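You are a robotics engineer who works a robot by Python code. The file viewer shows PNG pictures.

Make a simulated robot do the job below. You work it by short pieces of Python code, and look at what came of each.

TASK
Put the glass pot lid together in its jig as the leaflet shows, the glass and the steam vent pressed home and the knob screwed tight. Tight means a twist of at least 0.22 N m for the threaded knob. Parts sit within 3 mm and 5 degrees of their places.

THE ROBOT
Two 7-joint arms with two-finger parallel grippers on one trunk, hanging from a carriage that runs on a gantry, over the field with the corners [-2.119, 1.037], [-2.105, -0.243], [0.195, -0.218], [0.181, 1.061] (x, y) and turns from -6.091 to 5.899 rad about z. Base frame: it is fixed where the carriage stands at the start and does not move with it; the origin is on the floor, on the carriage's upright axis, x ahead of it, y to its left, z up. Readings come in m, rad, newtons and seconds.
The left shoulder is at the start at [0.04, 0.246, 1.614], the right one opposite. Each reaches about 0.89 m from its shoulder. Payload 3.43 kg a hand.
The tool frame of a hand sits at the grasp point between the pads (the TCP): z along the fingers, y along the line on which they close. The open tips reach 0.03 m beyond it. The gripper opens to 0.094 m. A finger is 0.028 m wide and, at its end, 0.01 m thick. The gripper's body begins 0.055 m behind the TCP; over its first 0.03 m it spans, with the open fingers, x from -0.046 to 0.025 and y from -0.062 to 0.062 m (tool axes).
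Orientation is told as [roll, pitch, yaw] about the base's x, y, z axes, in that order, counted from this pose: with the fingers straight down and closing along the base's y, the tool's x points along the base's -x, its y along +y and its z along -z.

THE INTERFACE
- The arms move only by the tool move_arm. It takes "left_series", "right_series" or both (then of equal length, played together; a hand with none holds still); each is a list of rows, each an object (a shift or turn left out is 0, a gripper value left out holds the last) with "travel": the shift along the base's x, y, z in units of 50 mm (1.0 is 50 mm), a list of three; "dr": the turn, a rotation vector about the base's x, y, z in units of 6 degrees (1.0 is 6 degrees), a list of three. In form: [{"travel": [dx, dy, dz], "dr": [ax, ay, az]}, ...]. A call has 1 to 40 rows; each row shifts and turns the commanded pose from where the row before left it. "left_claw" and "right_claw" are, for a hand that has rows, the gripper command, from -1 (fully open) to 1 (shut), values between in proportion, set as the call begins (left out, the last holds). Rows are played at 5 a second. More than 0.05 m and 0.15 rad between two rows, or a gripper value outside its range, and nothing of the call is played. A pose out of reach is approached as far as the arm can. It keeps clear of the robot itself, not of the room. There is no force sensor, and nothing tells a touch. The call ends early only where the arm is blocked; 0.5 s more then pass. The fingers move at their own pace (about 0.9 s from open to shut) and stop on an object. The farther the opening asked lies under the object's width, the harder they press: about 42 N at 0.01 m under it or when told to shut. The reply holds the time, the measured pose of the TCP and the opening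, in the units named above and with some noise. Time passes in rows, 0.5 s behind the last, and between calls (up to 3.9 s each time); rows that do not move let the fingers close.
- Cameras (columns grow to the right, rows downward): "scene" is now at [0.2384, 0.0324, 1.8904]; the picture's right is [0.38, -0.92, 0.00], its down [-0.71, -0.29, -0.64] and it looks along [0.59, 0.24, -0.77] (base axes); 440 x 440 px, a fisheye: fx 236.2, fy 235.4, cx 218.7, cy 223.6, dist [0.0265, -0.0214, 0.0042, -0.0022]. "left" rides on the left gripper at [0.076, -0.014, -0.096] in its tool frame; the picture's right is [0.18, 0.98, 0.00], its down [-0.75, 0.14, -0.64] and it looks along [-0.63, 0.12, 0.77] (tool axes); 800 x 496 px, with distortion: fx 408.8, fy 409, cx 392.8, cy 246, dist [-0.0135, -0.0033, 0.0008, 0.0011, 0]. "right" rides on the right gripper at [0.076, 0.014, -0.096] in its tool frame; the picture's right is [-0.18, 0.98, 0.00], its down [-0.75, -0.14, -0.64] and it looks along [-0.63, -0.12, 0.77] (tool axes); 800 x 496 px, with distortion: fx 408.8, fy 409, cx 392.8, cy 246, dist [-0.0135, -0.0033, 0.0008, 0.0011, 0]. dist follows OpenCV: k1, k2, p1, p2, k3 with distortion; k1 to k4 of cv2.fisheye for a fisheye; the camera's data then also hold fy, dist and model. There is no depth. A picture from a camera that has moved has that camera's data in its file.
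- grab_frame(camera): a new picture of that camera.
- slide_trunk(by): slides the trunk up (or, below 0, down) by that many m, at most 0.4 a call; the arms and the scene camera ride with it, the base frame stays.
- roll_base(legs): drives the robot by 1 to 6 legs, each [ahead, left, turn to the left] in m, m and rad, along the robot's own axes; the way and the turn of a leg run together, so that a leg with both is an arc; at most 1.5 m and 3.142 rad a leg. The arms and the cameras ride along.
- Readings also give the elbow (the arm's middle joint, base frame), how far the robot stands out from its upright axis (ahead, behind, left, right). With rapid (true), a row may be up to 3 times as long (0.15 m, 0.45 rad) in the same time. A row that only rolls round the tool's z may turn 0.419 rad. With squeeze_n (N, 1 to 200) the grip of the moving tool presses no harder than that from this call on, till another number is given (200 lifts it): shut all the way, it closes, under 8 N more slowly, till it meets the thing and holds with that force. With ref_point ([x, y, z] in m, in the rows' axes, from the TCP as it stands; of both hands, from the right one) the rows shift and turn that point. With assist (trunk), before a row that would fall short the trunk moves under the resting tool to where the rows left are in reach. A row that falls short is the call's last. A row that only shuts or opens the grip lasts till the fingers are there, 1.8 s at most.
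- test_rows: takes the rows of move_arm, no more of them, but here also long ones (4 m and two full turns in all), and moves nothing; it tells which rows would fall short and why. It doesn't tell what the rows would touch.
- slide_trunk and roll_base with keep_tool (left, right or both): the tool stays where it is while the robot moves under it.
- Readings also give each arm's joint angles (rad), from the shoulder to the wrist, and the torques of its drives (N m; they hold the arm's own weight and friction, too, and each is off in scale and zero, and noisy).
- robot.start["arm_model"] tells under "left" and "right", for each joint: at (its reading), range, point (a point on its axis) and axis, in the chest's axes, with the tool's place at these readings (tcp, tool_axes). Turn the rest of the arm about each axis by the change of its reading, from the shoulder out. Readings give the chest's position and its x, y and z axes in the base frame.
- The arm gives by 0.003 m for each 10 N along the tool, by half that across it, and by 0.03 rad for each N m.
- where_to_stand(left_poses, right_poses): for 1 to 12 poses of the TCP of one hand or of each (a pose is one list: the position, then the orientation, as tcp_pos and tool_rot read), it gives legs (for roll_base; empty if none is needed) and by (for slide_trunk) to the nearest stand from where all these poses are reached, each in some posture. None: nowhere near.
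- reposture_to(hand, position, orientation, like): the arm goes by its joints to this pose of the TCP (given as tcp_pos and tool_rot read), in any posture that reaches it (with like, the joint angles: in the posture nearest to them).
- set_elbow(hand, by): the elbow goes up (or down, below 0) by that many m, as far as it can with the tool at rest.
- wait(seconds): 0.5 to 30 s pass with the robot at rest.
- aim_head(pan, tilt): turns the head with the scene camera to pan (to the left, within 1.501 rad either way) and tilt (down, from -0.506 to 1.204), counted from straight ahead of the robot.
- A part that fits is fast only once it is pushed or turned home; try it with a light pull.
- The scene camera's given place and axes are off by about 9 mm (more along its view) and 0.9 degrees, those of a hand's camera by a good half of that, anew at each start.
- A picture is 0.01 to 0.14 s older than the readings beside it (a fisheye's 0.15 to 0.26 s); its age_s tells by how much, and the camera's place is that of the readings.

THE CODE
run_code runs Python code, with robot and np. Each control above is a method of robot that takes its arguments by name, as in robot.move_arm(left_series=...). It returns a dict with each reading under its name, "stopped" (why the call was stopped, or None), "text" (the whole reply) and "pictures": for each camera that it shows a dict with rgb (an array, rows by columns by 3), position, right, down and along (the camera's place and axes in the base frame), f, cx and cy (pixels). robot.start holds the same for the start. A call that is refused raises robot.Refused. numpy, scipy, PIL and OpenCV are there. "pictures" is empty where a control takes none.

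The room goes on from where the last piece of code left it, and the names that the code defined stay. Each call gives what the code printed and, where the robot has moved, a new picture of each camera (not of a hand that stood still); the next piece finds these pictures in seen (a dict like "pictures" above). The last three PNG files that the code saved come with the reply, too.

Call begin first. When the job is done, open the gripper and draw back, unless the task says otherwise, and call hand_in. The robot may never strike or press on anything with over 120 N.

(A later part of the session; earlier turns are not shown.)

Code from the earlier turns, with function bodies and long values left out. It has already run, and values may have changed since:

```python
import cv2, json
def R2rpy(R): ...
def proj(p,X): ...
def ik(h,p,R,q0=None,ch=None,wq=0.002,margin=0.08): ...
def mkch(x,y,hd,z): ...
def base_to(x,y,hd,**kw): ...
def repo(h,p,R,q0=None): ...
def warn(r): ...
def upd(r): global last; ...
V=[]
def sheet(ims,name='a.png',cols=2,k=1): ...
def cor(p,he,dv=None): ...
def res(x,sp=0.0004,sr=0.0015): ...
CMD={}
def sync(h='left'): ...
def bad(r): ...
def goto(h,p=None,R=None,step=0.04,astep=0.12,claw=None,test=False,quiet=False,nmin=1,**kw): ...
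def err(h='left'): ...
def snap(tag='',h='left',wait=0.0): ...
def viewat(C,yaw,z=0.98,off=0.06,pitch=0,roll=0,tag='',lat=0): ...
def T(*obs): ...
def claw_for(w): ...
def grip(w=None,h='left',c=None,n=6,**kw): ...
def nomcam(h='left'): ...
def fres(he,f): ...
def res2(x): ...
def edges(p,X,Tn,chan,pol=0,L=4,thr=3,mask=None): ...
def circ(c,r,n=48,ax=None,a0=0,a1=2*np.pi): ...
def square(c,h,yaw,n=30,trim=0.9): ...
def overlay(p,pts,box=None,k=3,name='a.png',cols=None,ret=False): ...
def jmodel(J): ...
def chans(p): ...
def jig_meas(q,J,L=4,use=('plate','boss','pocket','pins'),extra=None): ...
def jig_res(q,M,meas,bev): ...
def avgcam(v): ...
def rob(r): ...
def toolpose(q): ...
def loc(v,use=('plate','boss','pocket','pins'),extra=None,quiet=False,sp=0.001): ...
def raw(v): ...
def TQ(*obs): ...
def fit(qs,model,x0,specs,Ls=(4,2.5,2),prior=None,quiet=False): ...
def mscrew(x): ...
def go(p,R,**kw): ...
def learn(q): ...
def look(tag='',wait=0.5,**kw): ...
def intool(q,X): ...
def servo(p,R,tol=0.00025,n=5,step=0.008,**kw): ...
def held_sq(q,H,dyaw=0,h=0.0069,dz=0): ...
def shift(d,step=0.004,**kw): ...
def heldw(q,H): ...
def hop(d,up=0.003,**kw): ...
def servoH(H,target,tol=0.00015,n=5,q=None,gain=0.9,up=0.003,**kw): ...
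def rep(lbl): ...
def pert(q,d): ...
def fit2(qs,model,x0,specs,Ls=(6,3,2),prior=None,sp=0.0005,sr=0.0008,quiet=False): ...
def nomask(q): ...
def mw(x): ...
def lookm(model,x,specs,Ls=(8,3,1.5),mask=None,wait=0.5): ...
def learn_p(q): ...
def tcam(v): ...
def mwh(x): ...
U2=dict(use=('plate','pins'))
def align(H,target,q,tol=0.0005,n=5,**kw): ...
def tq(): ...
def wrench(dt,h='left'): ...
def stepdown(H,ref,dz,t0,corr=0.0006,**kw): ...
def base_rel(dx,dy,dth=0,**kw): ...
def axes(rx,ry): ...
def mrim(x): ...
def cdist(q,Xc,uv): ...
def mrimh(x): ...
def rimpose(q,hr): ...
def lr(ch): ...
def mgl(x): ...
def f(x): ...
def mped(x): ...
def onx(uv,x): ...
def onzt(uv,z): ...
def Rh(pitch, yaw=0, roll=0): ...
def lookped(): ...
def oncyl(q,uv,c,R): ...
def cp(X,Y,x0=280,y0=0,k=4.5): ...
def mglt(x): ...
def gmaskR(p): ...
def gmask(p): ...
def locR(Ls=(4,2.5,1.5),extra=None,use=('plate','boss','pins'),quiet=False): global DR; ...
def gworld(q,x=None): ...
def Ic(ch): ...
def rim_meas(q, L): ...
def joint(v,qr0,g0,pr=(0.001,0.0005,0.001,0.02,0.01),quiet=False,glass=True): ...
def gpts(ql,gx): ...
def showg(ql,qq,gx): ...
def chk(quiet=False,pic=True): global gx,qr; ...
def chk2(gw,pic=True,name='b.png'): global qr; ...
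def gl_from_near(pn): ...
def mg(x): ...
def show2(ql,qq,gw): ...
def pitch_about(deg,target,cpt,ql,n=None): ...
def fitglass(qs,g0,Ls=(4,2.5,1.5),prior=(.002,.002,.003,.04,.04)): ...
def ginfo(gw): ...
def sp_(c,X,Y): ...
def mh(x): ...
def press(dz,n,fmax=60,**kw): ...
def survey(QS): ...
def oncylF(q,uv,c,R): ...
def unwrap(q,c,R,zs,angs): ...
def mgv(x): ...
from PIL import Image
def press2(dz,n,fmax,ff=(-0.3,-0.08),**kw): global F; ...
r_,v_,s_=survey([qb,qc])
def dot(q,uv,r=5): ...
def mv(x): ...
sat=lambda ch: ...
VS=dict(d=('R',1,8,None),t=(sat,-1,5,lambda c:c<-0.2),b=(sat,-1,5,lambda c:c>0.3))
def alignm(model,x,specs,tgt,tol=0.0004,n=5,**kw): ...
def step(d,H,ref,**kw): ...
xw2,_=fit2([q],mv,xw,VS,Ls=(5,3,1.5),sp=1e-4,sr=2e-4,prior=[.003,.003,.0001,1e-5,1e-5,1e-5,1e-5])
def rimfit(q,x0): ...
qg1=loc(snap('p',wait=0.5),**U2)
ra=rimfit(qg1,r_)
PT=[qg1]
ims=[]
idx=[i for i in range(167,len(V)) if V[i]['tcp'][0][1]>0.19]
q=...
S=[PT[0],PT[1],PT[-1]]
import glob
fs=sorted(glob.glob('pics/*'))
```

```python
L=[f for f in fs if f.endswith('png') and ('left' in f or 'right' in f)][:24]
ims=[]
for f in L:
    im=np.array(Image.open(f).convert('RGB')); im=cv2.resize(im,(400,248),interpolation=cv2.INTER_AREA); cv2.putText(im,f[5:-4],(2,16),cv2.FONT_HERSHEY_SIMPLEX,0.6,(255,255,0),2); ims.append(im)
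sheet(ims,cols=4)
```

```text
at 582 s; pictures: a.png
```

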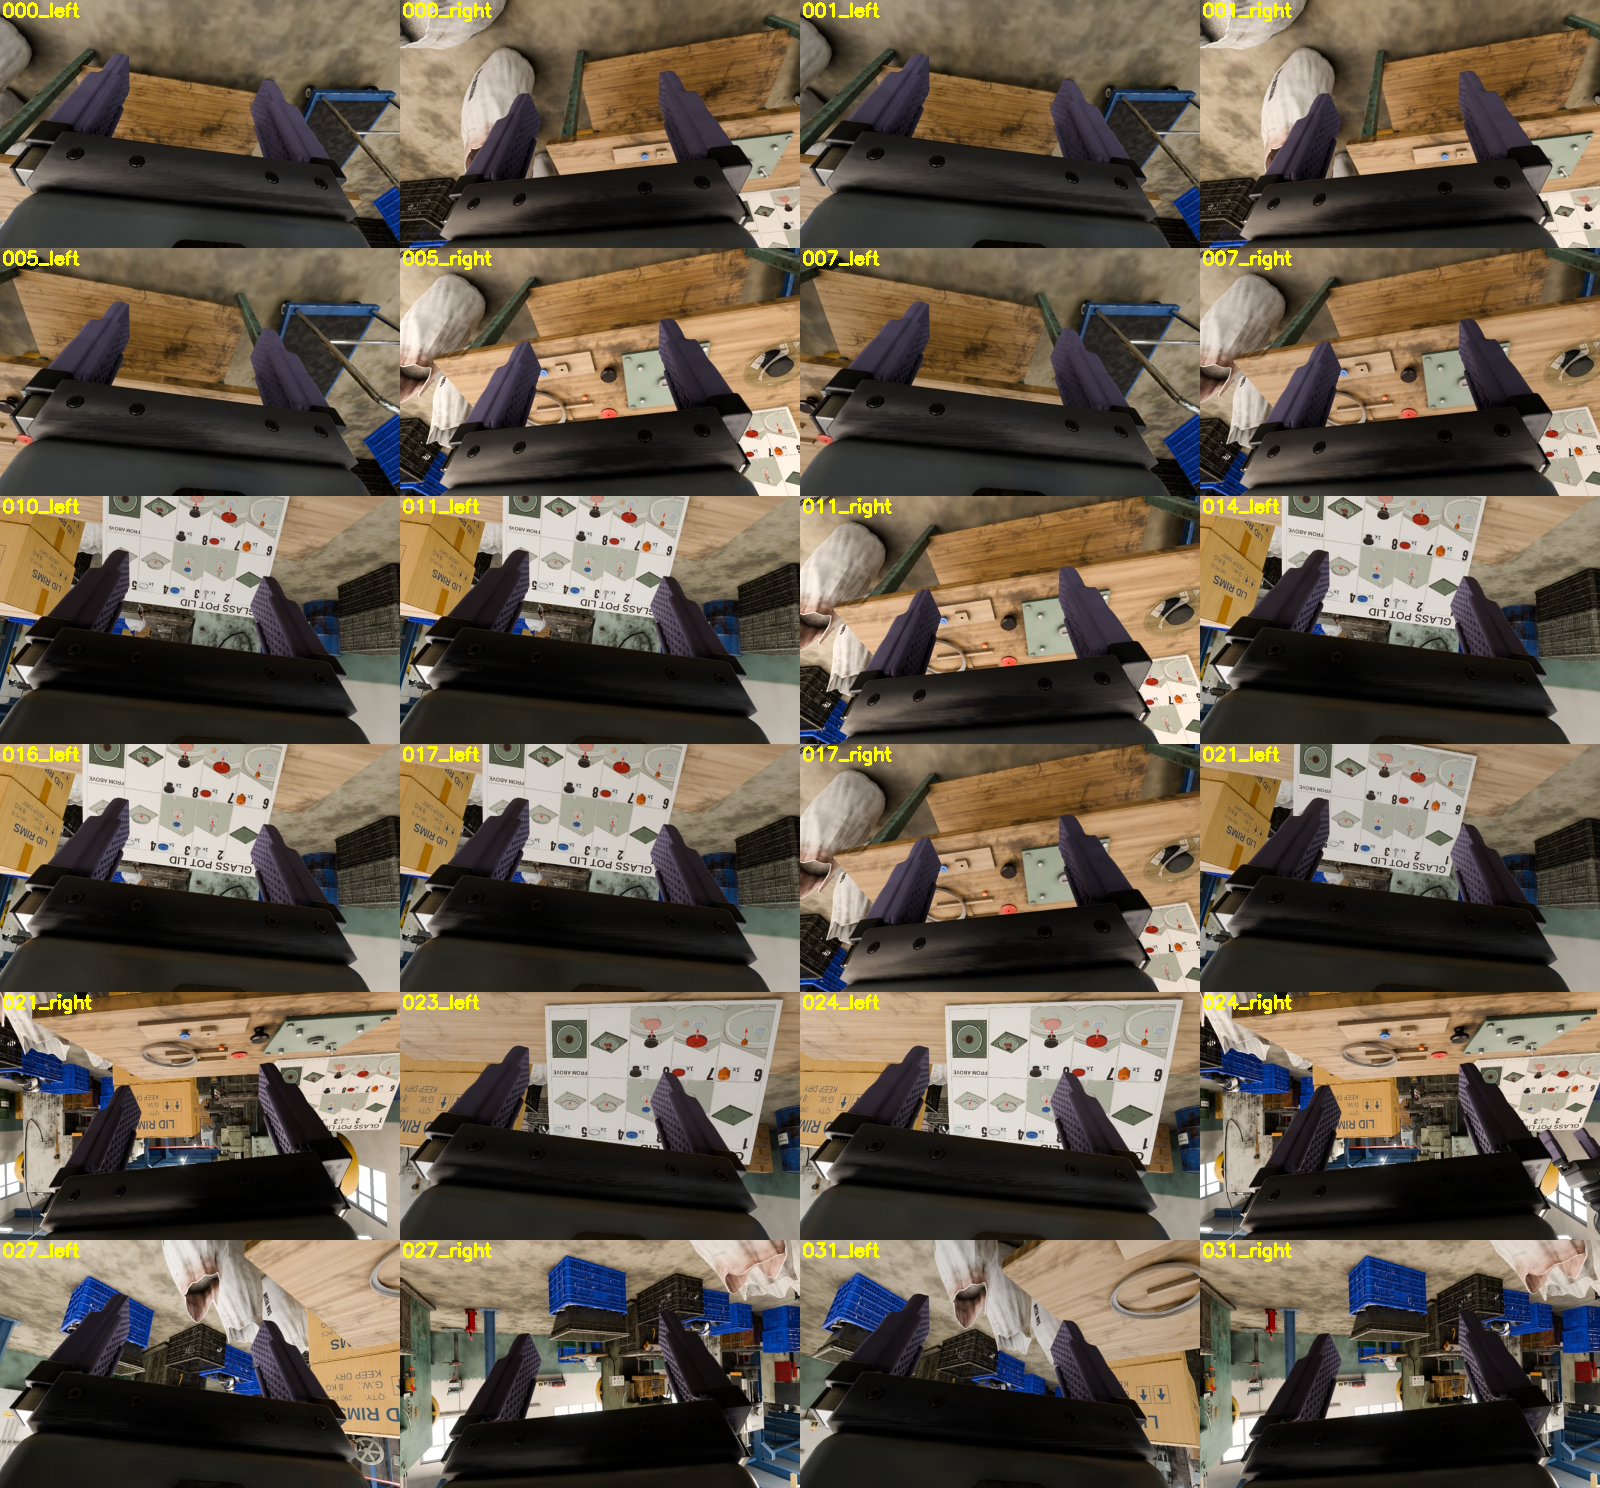

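```python
im=Image.open('pics/023_left.png').convert('RGB').crop((280,5,780,320)).rotate(180).resize((2000,1260),Image.LANCZOS); im.save('a.png')
im=Image.open('pics/021_left.png').convert('RGB').crop((170,0,570,280)).rotate(180).resize((1800,1260),Image.LANCZOS); im.save('b.png')
```

```text
at 582 s; pictures: a.png, b.png
```

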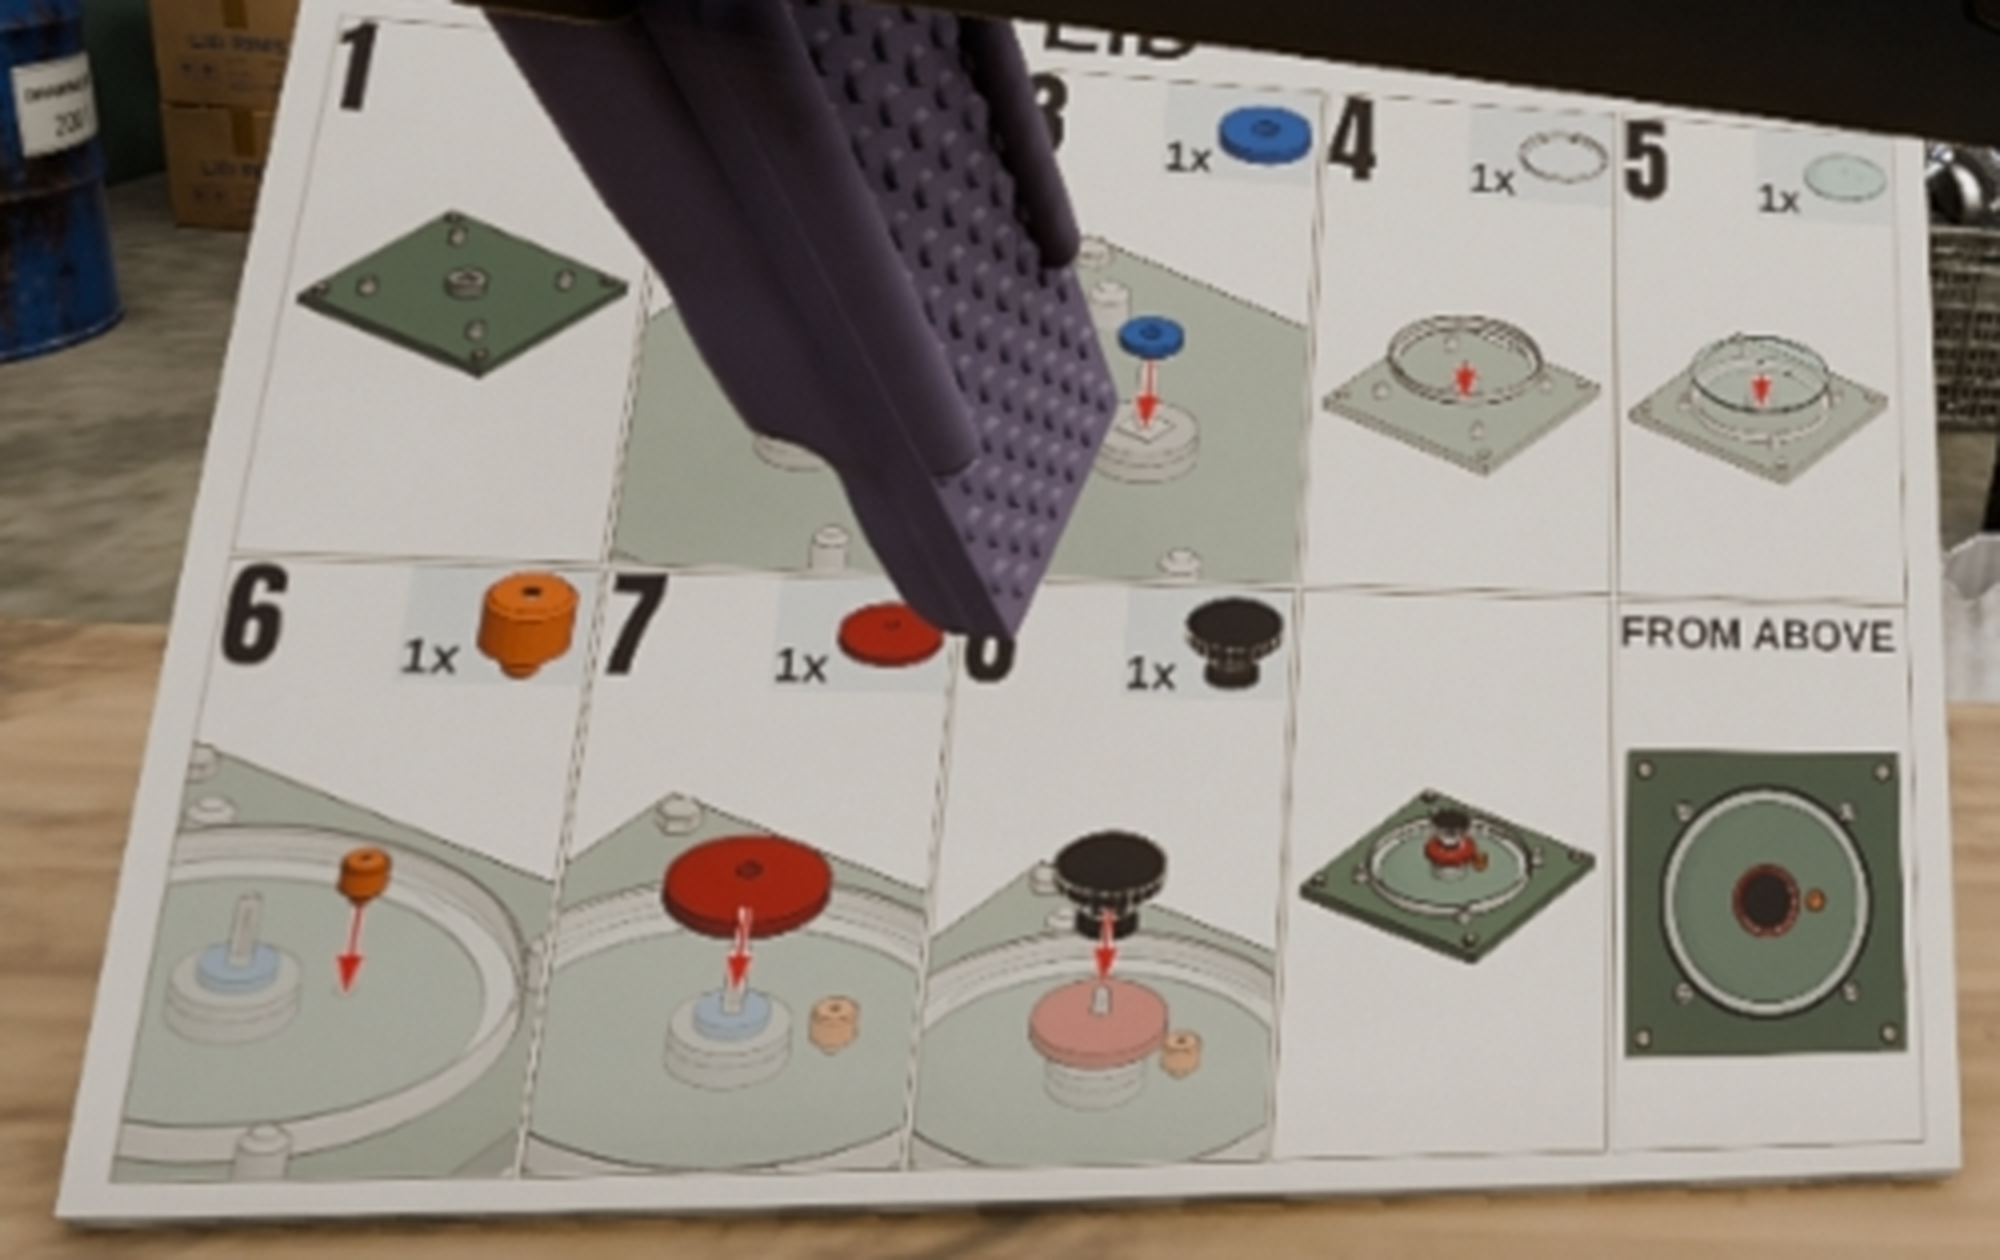

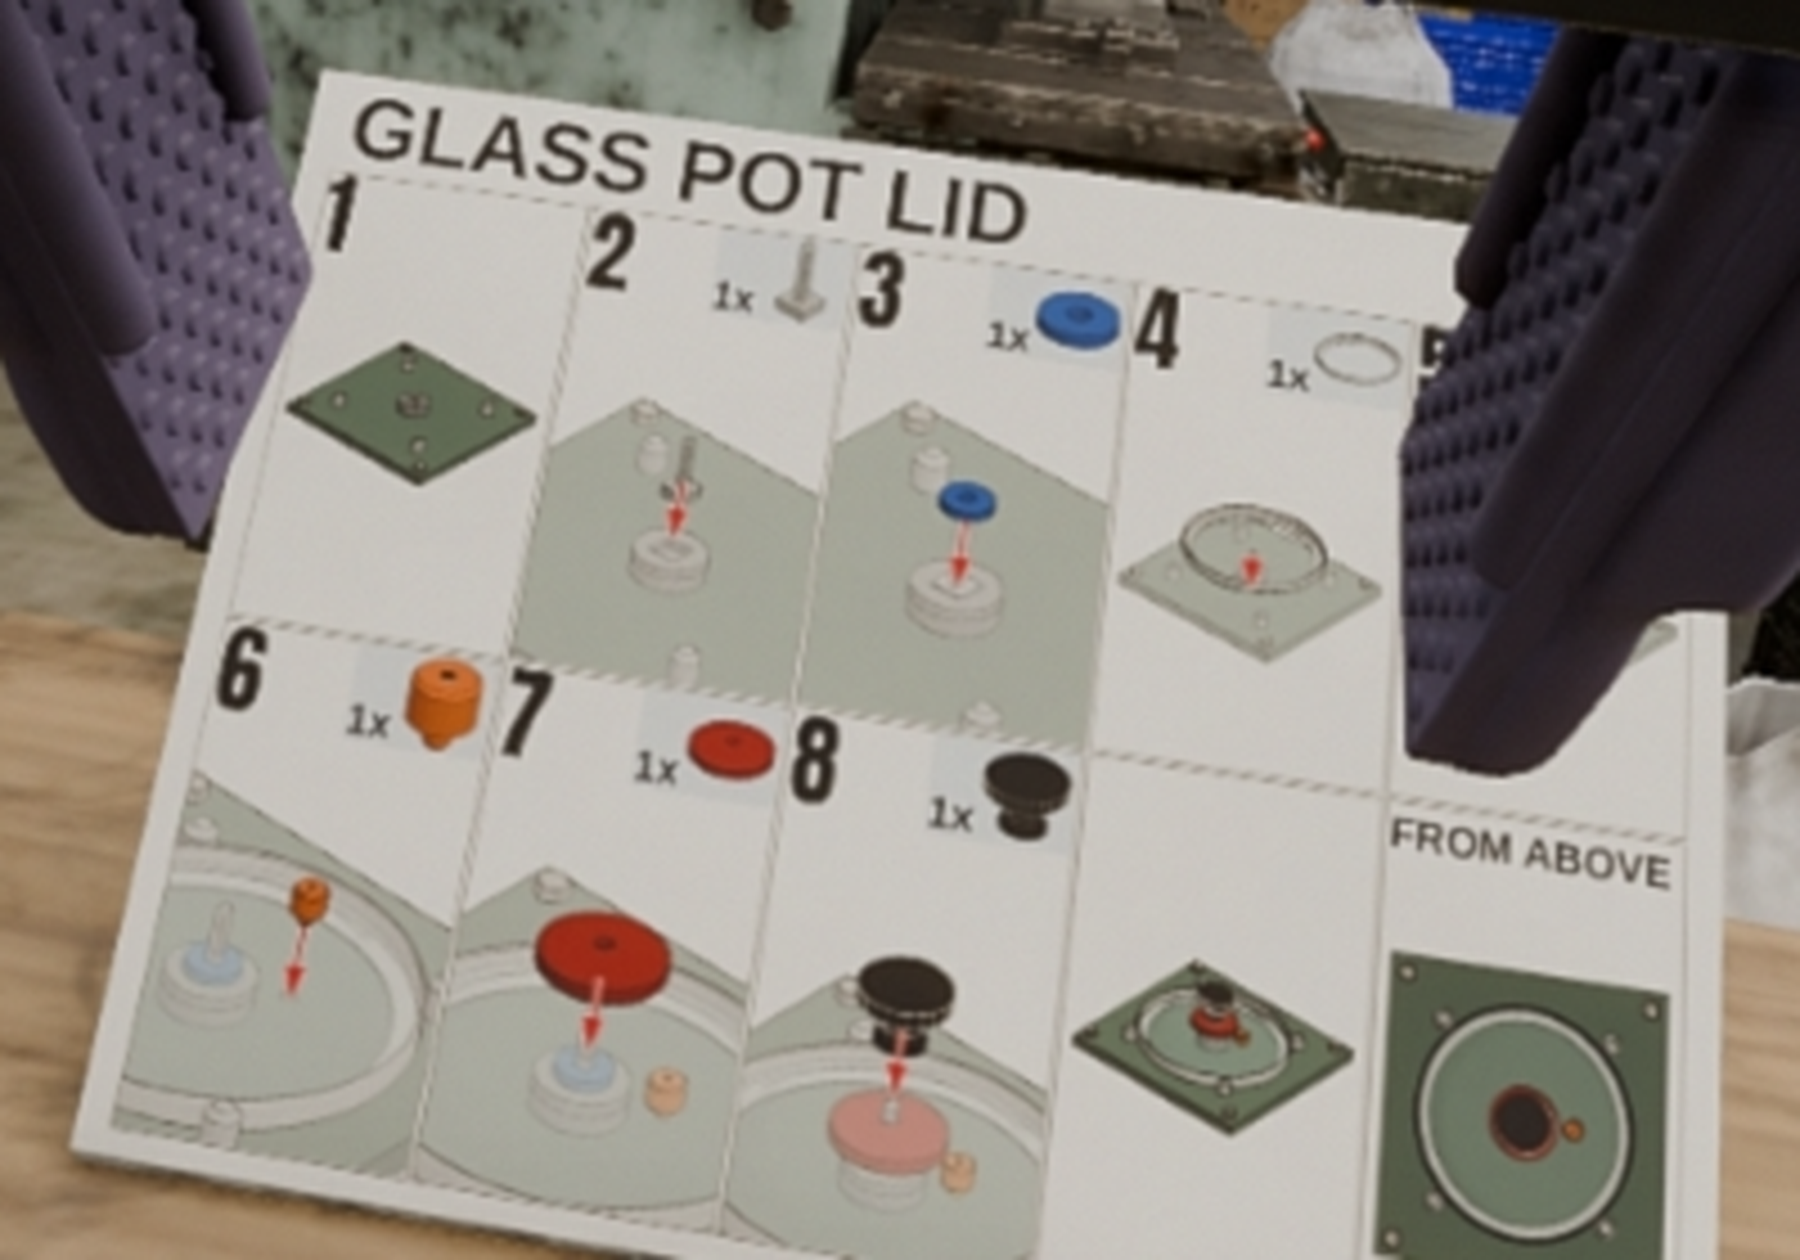

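```python
for i in list(range(214,228))+list(range(230,254)):
    qq=loc(V[i],quiet=True,**U2); r=rimfit(qq,r_)
    print(i,'tcp',(qq['T'][0]*1000).round(2),'rim',(r[:3]*1000).round(2))
```

```text
214 tcp [989.28 223.34 917.36] rim [988.7  260.17 862.61]
215 tcp [989.29 223.18 916.45] rim [988.59 260.09 862.49]
216 tcp [989.36 223.3  915.51] rim [988.5  260.16 862.57]
217 tcp [989.45 223.31 913.8 ] rim [988.46 260.17 862.59]
218 tcp [988.53 223.09 913.12] rim [988.11 260.04 862.64]
219 tcp [988.36 223.02 912.22] rim [988.04 260.08 862.77]
220 tcp [988.36 223.01 912.16] rim [988.06 260.04 862.71]
221 tcp [989.08 223.04 912.29] rim [988.09 259.99 862.59]
222 tcp [989.11 223.04 912.29] rim [988.18 259.96 862.63]
223 tcp [989.12 223.05 912.25] rim [988.   260.04 862.7 ]
224 tcp [989.15 223.05 912.18] rim [988.07 259.94 862.58]
225 tcp [989.06 223.03 912.23] rim [988.01 259.99 862.63]
226 tcp [988.83 223.02 912.27] rim [987.93 259.99 862.72]
227 tcp [988.49 223.54 923.25] rim [988.52 260.14 862.62]
230 tcp [985.23 223.45 945.73] rim [988.34 260.31 862.79]
231 tcp [988.48 223.59 928.06] rim [988.51 260.23 862.68]
232 tcp [989.48 222.74 922.14] rim [988.21 260.36 862.82]
233 tcp [989.43 223.62 921.98] rim [988.4  260.27 862.8 ]
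234 tcp [989.34 223.68 921.23] rim [988.35 260.33 862.75]
235 tcp [989.46 223.68 921.16] rim [988.36 260.36 862.83]
236 tcp [990.36 223.83 921.09] rim [988.94 260.53 862.81]
237 tcp [990.37 223.85 921.04] rim [989.1  260.46 862.66]
238 tcp [990.3  223.74 920.92] rim [989.05 260.48 862.69]
239 tcp [990.18 223.75 920.88] rim [988.93 260.51 862.76]
240 tcp [990.02 223.9  920.93] rim [989.05 260.49 862.61]
241 tcp [990.04 223.94 920.81] rim [989.   260.54 862.7 ]
242 tcp [989.92 223.99 920.77] rim [989.04 260.5  862.81]
243 tcp [989.81 223.84 920.71] rim [989.04 260.47 862.64]
244 tcp [989.87 223.86 920.66] rim [988.89 260.55 862.76]
245 tcp [989.89 223.82 920.64] rim [989.11 260.51 862.66]
246 tcp [989.56 223.22 928.01] rim [989.04 260.47 862.69]
247 tcp [990.77 222.67 916.43] rim [989.01 260.46 862.68]
248 tcp [989.57 223.56 913.38] rim [989.01 260.44 862.56]
249 tcp [989.57 223.54 913.41] rim [988.94 260.46 862.63]
250 tcp [990.7  223.75 914.55] rim [989.01 260.38 862.46]
251 tcp [989.67 223.61 913.46] rim [989.03 260.42 862.6 ]
252 tcp [989.68 223.6  913.44] rim [988.98 260.47 862.68]
253 tcp [990.15 222.48 914.99] rim [989.24 259.82 862.56]
at 582 s; pictures: none, as the robot has not moved
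```

```python
ref=qg1['T'][0]+np.array([0.00015,-0.0005,0])
e=q['T'][0]-ref
for i in range(9):
    d=np.r_[np.clip(-e[:2]*0.6,-0.0005,0.0005),-0.001]
    q,e,g=step(d,np.zeros(3),ref,**U2); PT.append(q)
    print('    rim',(rimfit(q,ra)[:3]*1000).round(2),np.degrees(R2rpy(q['T'][1])).round(2))
    if g[2]>0.0022: break
```

```text
e [-0.03  0.5   3.05] give [ 0.33 -0.15  1.05] F [ 0.1  0.  -2. ] w 0.0127
    rim [989.2  259.88 862.58] [-0.45  0.06  0.04]
 e [0.71 0.2  1.75] give [ 1.05 -0.15  0.75] F [-0.6 -0.5 -0.7] w 0.0127
    rim [989.11 259.87 862.63] [-0.38  0.02  0.03]
 e [ 0.32 -0.05  1.17] give [ 1.08 -0.28  1.17] F [ 0.1  0.1 -1.5] w 0.0127
    rim [989.25 259.81 862.6 ] [-0.33  0.05  0.03]
 e [ 0.07 -0.13  0.56] give [ 1.03 -0.39  1.56] F [ 0.1  0.  -1.3] w 0.0127
    rim [989.25 259.9  862.64] [-0.32  0.05  0.02]
 e [ 0.11 -0.24 -0.05] give [ 1.11 -0.58  1.95] F [ 0.1 -0.3  1.4] w 0.0127
    rim [989.2  259.78 862.61] [-0.26  0.07  0.02]
 e [-0.21 -0.21 -0.04] give [ 0.86 -0.7   2.96] F [ 1.5 -0.1  2.3] w 0.0127
    rim [989.15 259.87 862.61] [-0.25 -0.05  0.01]
at 588 s; pictures: scene, left
```

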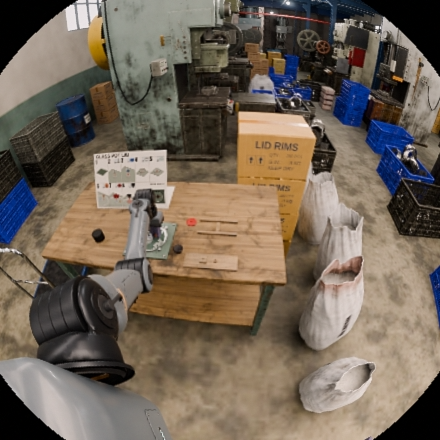

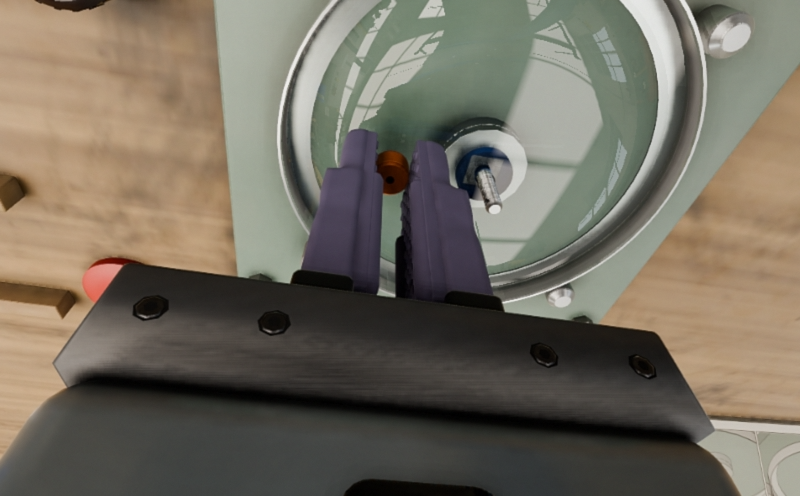

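```python
def wsheet(idx,cols=8,k=2.5):
    ims=[]
    for i in idx:
        qq=raw(V[i]); c=proj(qq,[0.9895,0.26,0.8765]).astype(int); c=np.clip(c,50,440+np.array([300,0]))
        im=cv2.resize(qq['rgb'][c[1]-44:c[1]+44,c[0]-44:c[0]+44],None,fx=k,fy=k,interpolation=cv2.INTER_CUBIC)
        cv2.putText(im,'%d %.4f'%(i,V[i]['tcp'][0][2]),(2,14),cv2.FONT_HERSHEY_SIMPLEX,0.5,(255,255,0),1); ims.append(im)
    sheet(ims,cols=cols)
wsheet(list(range(138,168))+list(range(254,len(V))))
```

```text
at 588 s; pictures: a.png
```

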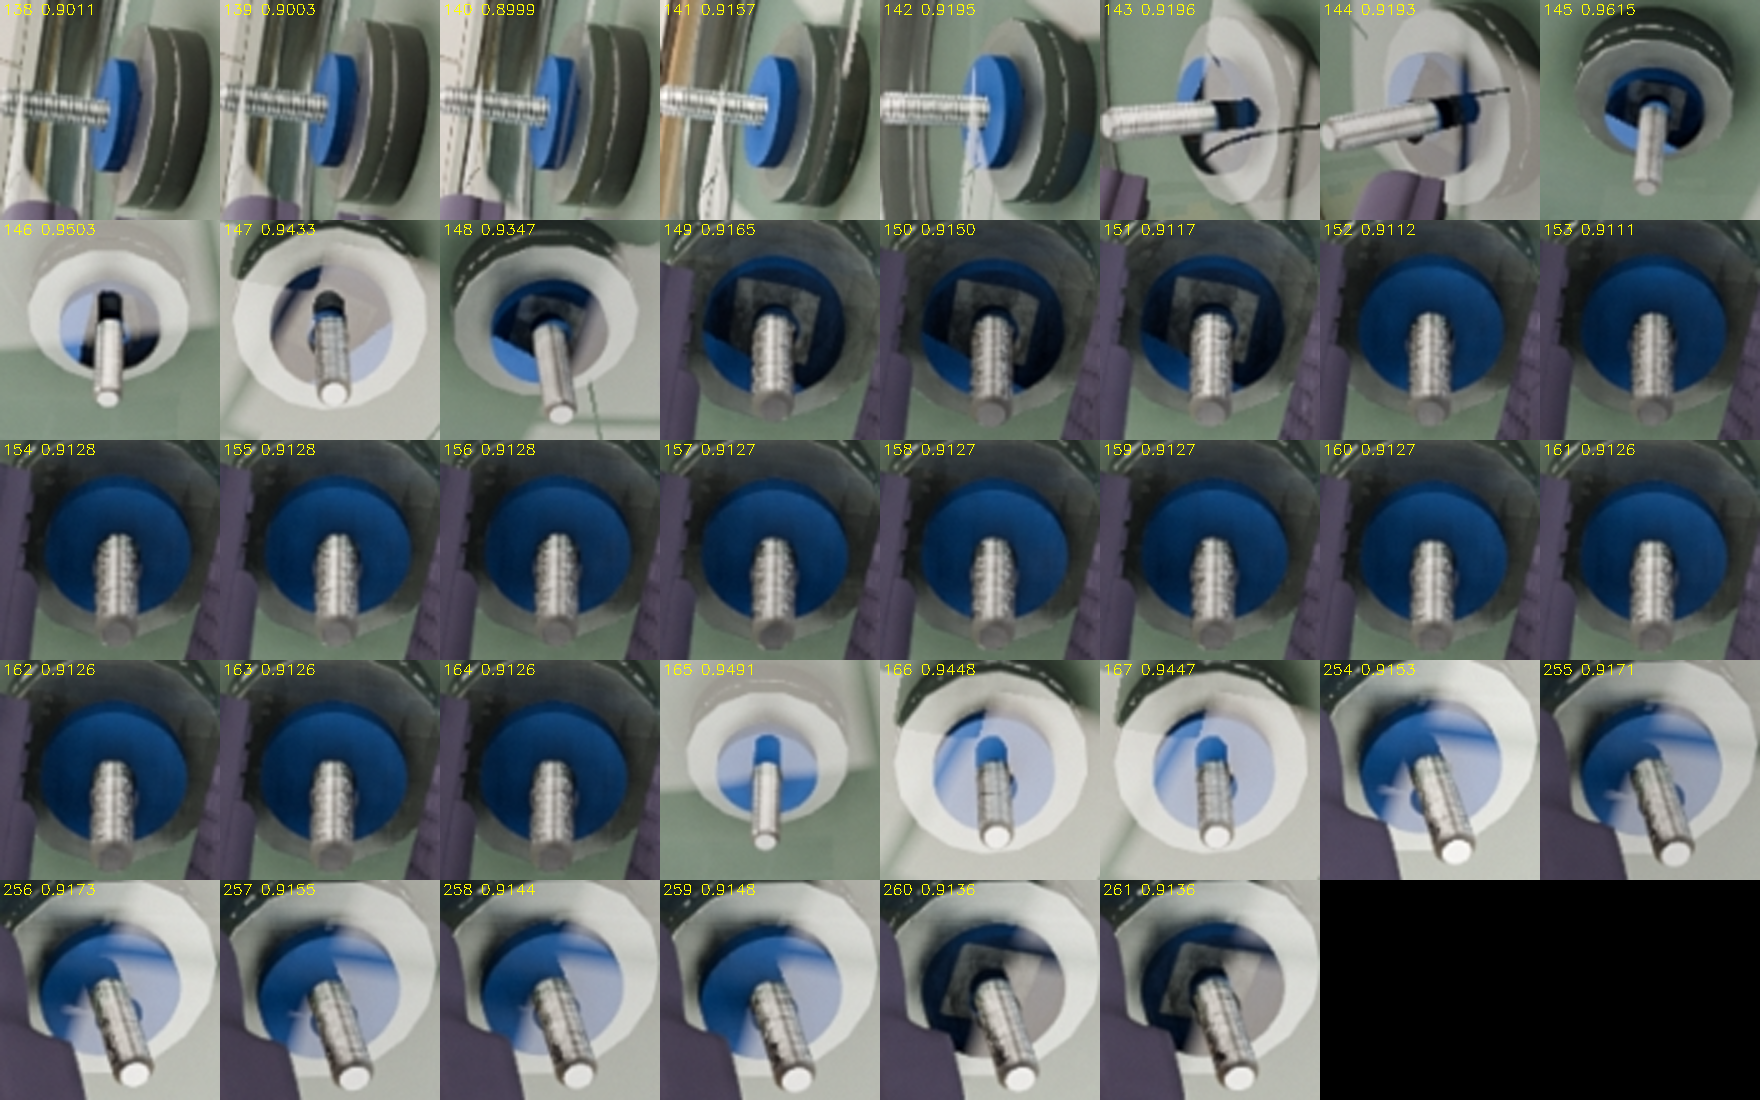

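```python
q,e,g=step([0.0003,0,0.002],np.zeros(3),ref,**U2)
grip(w=0.022,n=5); shift([0,0,0.022],step=0.008); q=look(quiet=True,**U2)
grip(w=0.016,n=4)
go([0.9892,0.2599,0.936],[0,0,0],step=0.02); q=look(quiet=True,**U2)
q=align(np.zeros(3),[0.9892,0.2599,0.934],q,**U2)
go([0.9892,0.2599,0.917],[0,0,0],step=0.008); q=look(quiet=True,**U2)
q=align(np.zeros(3),[0.9892,0.2599,0.9145],q,**U2)
```

```text
e [-0.19 -0.22 -0.04] give [ 0.58 -0.7   0.96] F [-0.3 -0.3  0.2] w 0.0127
width 0.0216
width 0.0158
left cmd [0.9905 0.2611 0.9358] [ 0.0035 -0.0037  0.0019] | read-cmd mm [-1.  -1.4  0.6] mrad [-2.  5. -2.] w 0.0158 q [0.155, 0.67, 1.335, 0.941, -0.171, -1.628, -0.175]
 err mm [ 0.5  -0.88  2.22] deg [0.16 0.1  0.04] true-cmd [-0.78 -2.08  0.42]
 err mm [ 0.3   1.06 -0.77] deg [0.19 0.08 0.06] true-cmd [-0.48 -1.02 -0.36]
 err mm [-0.75  0.02  0.16] deg [0.15 0.07 0.03] true-cmd [-1.38 -1.   -0.19]
 err mm [0.45 0.13 0.22] deg [0.15 0.08 0.04] true-cmd [-0.93 -0.88 -0.05]
left cmd [0.9901 0.2608 0.917 ] [ 0.0009 -0.005   0.0012] | read-cmd mm [-1.6 -0.5  0.4] mrad [ 1.  6. -1.] w 0.0158 q [0.15, 0.674, 1.33, 0.887, -0.164, -1.574, -0.176]
 err mm [-0.4  -0.04  3.01] deg [0.17 0.08 0.03] true-cmd [-1.33 -0.92  0.46]
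 err mm [-0.38 -0.12  0.09] deg [0.23 0.07 0.04] true-cmd [-1.51 -1.02  0.55]
at 600 s; pictures: scene, left
```

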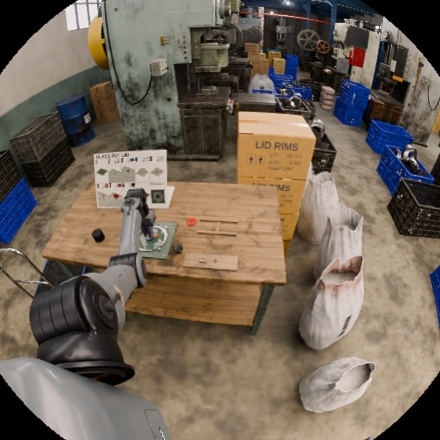

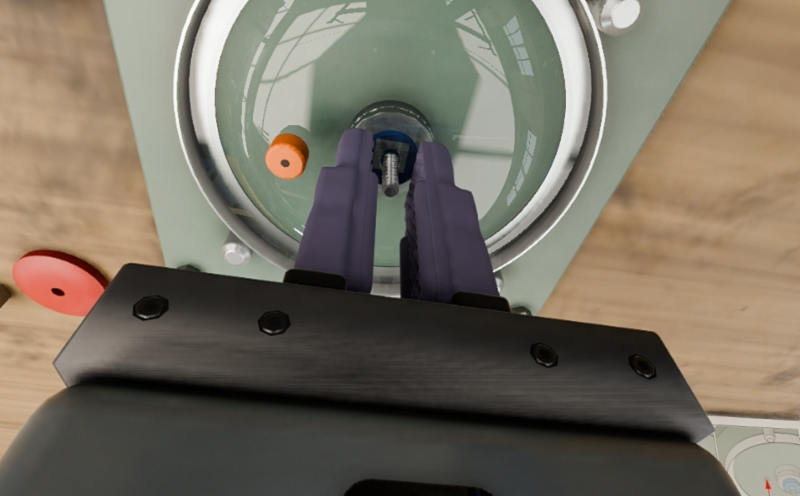

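```python
t0=tq(); off0=q['T'][0]-q['cmd'][0]; c0=CMD['left'][0].copy(); R0=CMD['left'][1]
def darkw(q):
    u=proj(q,circ([0.9893,0.260,0.8775],0.0065,9,a0=np.pi-0.7,a1=np.pi+0.8)[0]).astype(int); c=q['rgb'][u[:,1],u[:,0]].astype(float).mean(0); return c.round(0)
def pressto(depth,ff=(-0.38,-0.15),gap=0.0026):
    d=depth
    goto('left',c0+[0,0,-gap],R0,step=0.003,quiet=True)
    goto('left',c0+[ff[0]*d,ff[1]*d,-gap-d],R0,step=0.002,quiet=True)
    q=loc(snap('p',wait=0.7),quiet=True,**U2); print('loaded: tcp',q['T'][0].round(4),'F',wrench(tq()-t0)[:3].round(1),darkw(q))
    goto('left',c0+[0,0,-gap],R0,step=0.002,quiet=True); goto('left',c0,R0,step=0.003,quiet=True)
    q=loc(snap('p',wait=0.7),quiet=True,**U2); print('free: tcp',q['T'][0].round(4),darkw(q)); return q
n0=len(V)-1; print(darkw(q))
for d in (0.003,0.0065,0.011):
    q=pressto(d)
    if darkw(q)[2]-darkw(q)[0]>30: break
wsheet(list(range(n0,len(V))),cols=7)
```

```text
[36. 40. 40.]
loaded: tcp [0.989  0.2603 0.9121] F [ 0.6 -0.8  4.4] [11. 28. 50.]
free: tcp [0.9889 0.2594 0.9135] [10. 30. 55.]
at 604 s; pictures: scene, a.png
```

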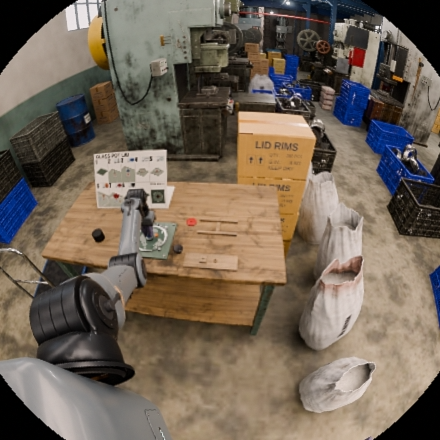

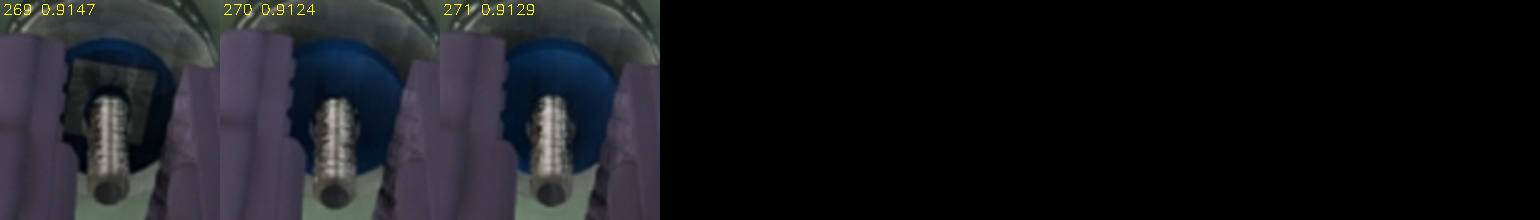

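```python
q=pressto(0.011)
shift([0,0,0.021],step=0.008); grip(w=0.024,n=4); q=look(quiet=True,**U2)
go([0.9897,0.2228,0.935],[0,0,0],step=0.02); q=look(quiet=True,**U2)
xw2,_=fit2([q],mv,xw2,VS,Ls=(6,3,1.5),sp=1e-4,sr=2e-4,prior=[.003,.003,.0001,1e-5,1e-5,1e-5,1e-5])
go([xw2[0],xw2[1],0.917],[0,0,0],step=0.006); q=look(quiet=True,**U2)
q=align(np.zeros(3),[xw2[0],xw2[1],0.9138],q,tol=0.0004,**U2)
```

```text
loaded: tcp [0.9889 0.2594 0.912 ] F [-3.  -1.4 17.4] [11. 29. 50.]
free: tcp [0.9889 0.2595 0.915 ] [14. 35. 61.]
width 0.0232
left cmd [0.9904 0.2238 0.9344] [-0.0002 -0.003   0.0005] | read-cmd mm [-0.  -2.3 -0.7] mrad [ 2.  3. -2.] w 0.0232 q [0.187, 0.613, 1.269, 1.016, -0.15, -1.651, -0.134]
fit [0.99017 0.22285 0.89051 0.00688 0.00895 0.00142 0.00079] sd [0.14 0.12 0.1  0.01 0.01 0.01 0.01] n 55 rms 0.14
left cmd [0.9912 0.2249 0.9168] [-0.0014 -0.0062  0.0012] | read-cmd mm [ 0.  -1.4  1.5] mrad [ 2. -4. -2.] w 0.0232 q [0.182, 0.614, 1.271, 0.969, -0.147, -1.595, -0.136]
 err mm [-0.54  0.68  3.28] deg [ 0.06 -0.33 -0.05] true-cmd [-1.53 -1.38  0.28]
 err mm [ 0.47  0.27 -0.83] deg [ 0.06 -0.33 -0.02] true-cmd [-1.06 -1.11 -0.55]
 err mm [-0.54  0.28  0.89] deg [ 0.04 -0.33 -0.04] true-cmd [-1.6  -0.97  0.33]
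 err mm [-0.04  0.43 -0.03] deg [ 0.01 -0.34 -0.02] true-cmd [-1.65 -0.68  0.3 ]
 err mm [ 0.01 -0.72 -0.19] deg [ 0.07 -0.31 -0.04] true-cmd [-1.62 -1.4   0.12]
at 619 s; pictures: scene, left
```

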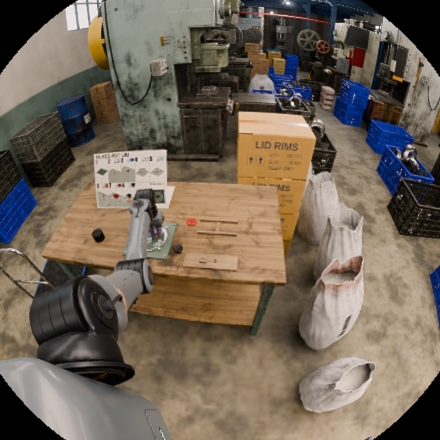

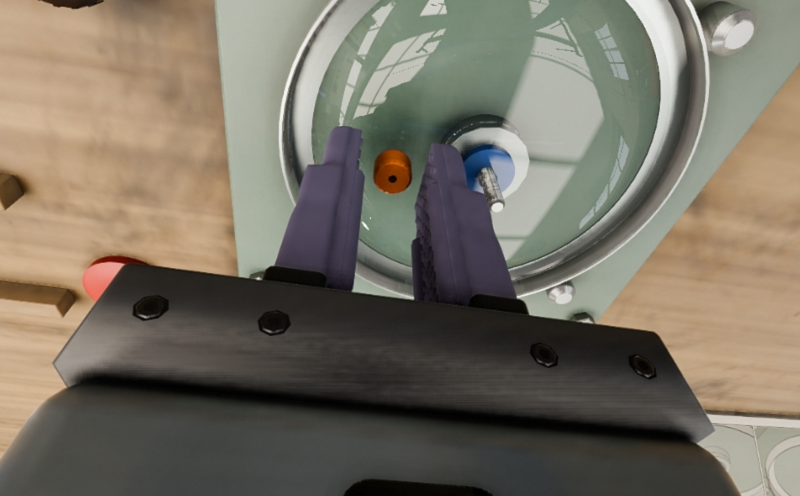

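```python
shift([0,0.0006,0]); q=look(quiet=True,**U2); print(q['T'][0]-xw2[:3])
grip(w=0.017,n=4); grip(c=1,n=7,squeeze_n=15); grip(c=1,n=3,squeeze_n=200)
qg1=loc(snap('p',wait=0.5),**U2); t0=tq(); off0=qg1['T'][0]-qg1['cmd'][0]; c0=CMD['left'][0].copy()
ra=rimfit(qg1,r_); print('rim',ra[:5].round(5))
PT=[qg1]
for i in range(4):
    q,e,g=step([0,0,0.0009],np.zeros(3),qg1['T'][0],**U2); PT.append(q)
    print('    rim d',((rimfit(q,ra)-ra)[:5]*1000).round(2))
    if e[2]>0.0012: break
a=qg1['rgb'].astype(int); b=q['rgb'].astype(int)
Image.fromarray(np.clip(128+(b-a)*2,0,255).astype(np.uint8)[:340,180:760]).resize((1450,850),Image.BICUBIC).save('a.png')
```

```text
[-0.0001  0.0004  0.0231]
width 0.0166
width 0.0128
width 0.0126
loc d [-0.8  0.2 -0.   0.5  1.1  0.2] n [47, 0, 11] rms 0.24 TCP [0.9901 0.2232 0.9136] [ 0.0006 -0.0058 -0.0005]
rim [ 0.9892  0.2601  0.8626  0.0013 -0.0047]
 e [ 0.68 -0.03  2.18] give [ 0.68 -0.03  1.28] F [0.5 0.8 0.2] w 0.0126
    rim d [ 0.18 -0.32 -0.05  2.36  0.96]
at 627 s; pictures: scene, left, a.png
```

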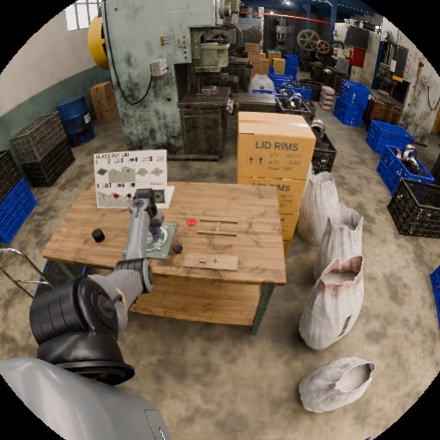

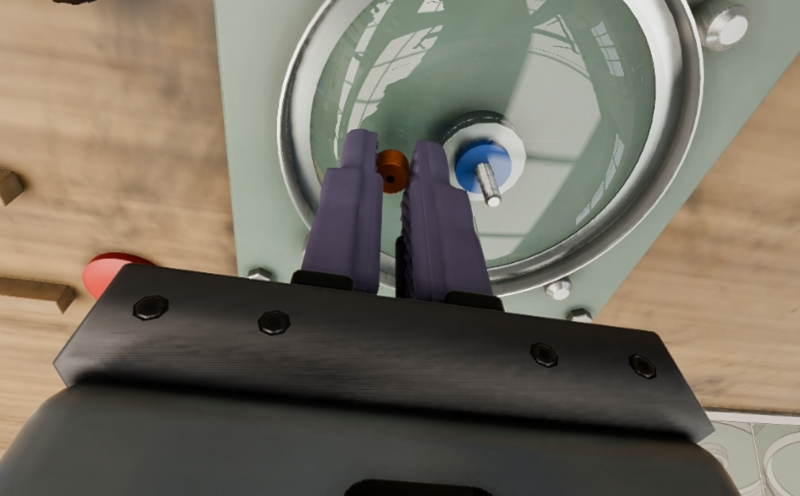

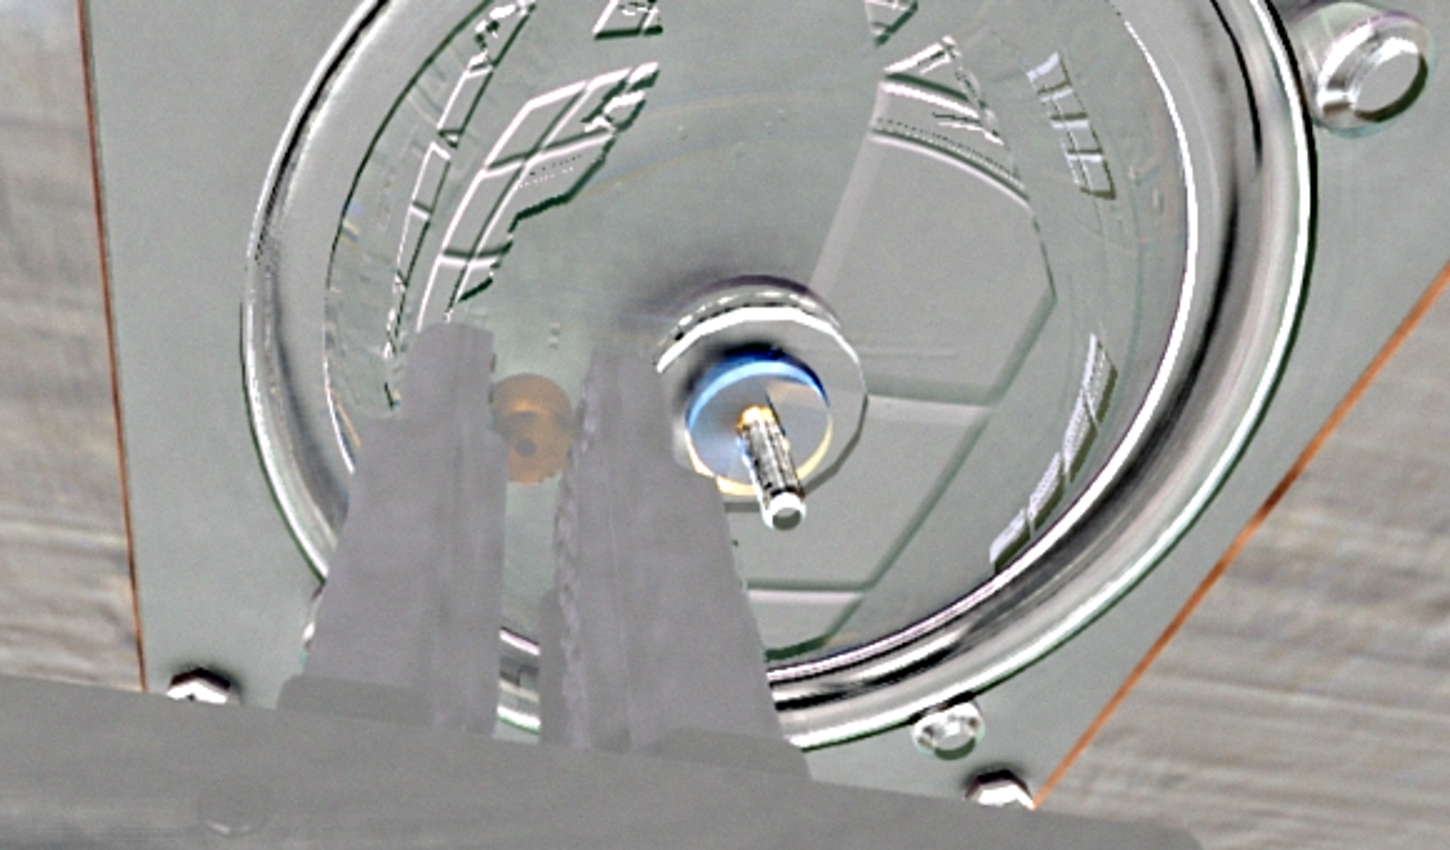

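```python
S=[PT[0],PT[-1]]
for qq in S: print(qq['T'][0],np.degrees(R2rpy(qq['T'][1])).round(2))
hc=[ra[0],ra[1],0.8819]
sheet([overlay(qq,[circ(hc,0.0035,20)[0]],(440,125,530,215),k=8,ret=True) for qq in S]+[overlay(qq,[],(345,110,435,200),k=8,ret=True) for qq in S],cols=2,name='b.png')
```

```text
[0.9901 0.2232 0.9136] [ 0.04 -0.33 -0.03]
[0.9907 0.2232 0.9158] [ 0.09 -0.34 -0.05]
at 627 s; pictures: b.png
```

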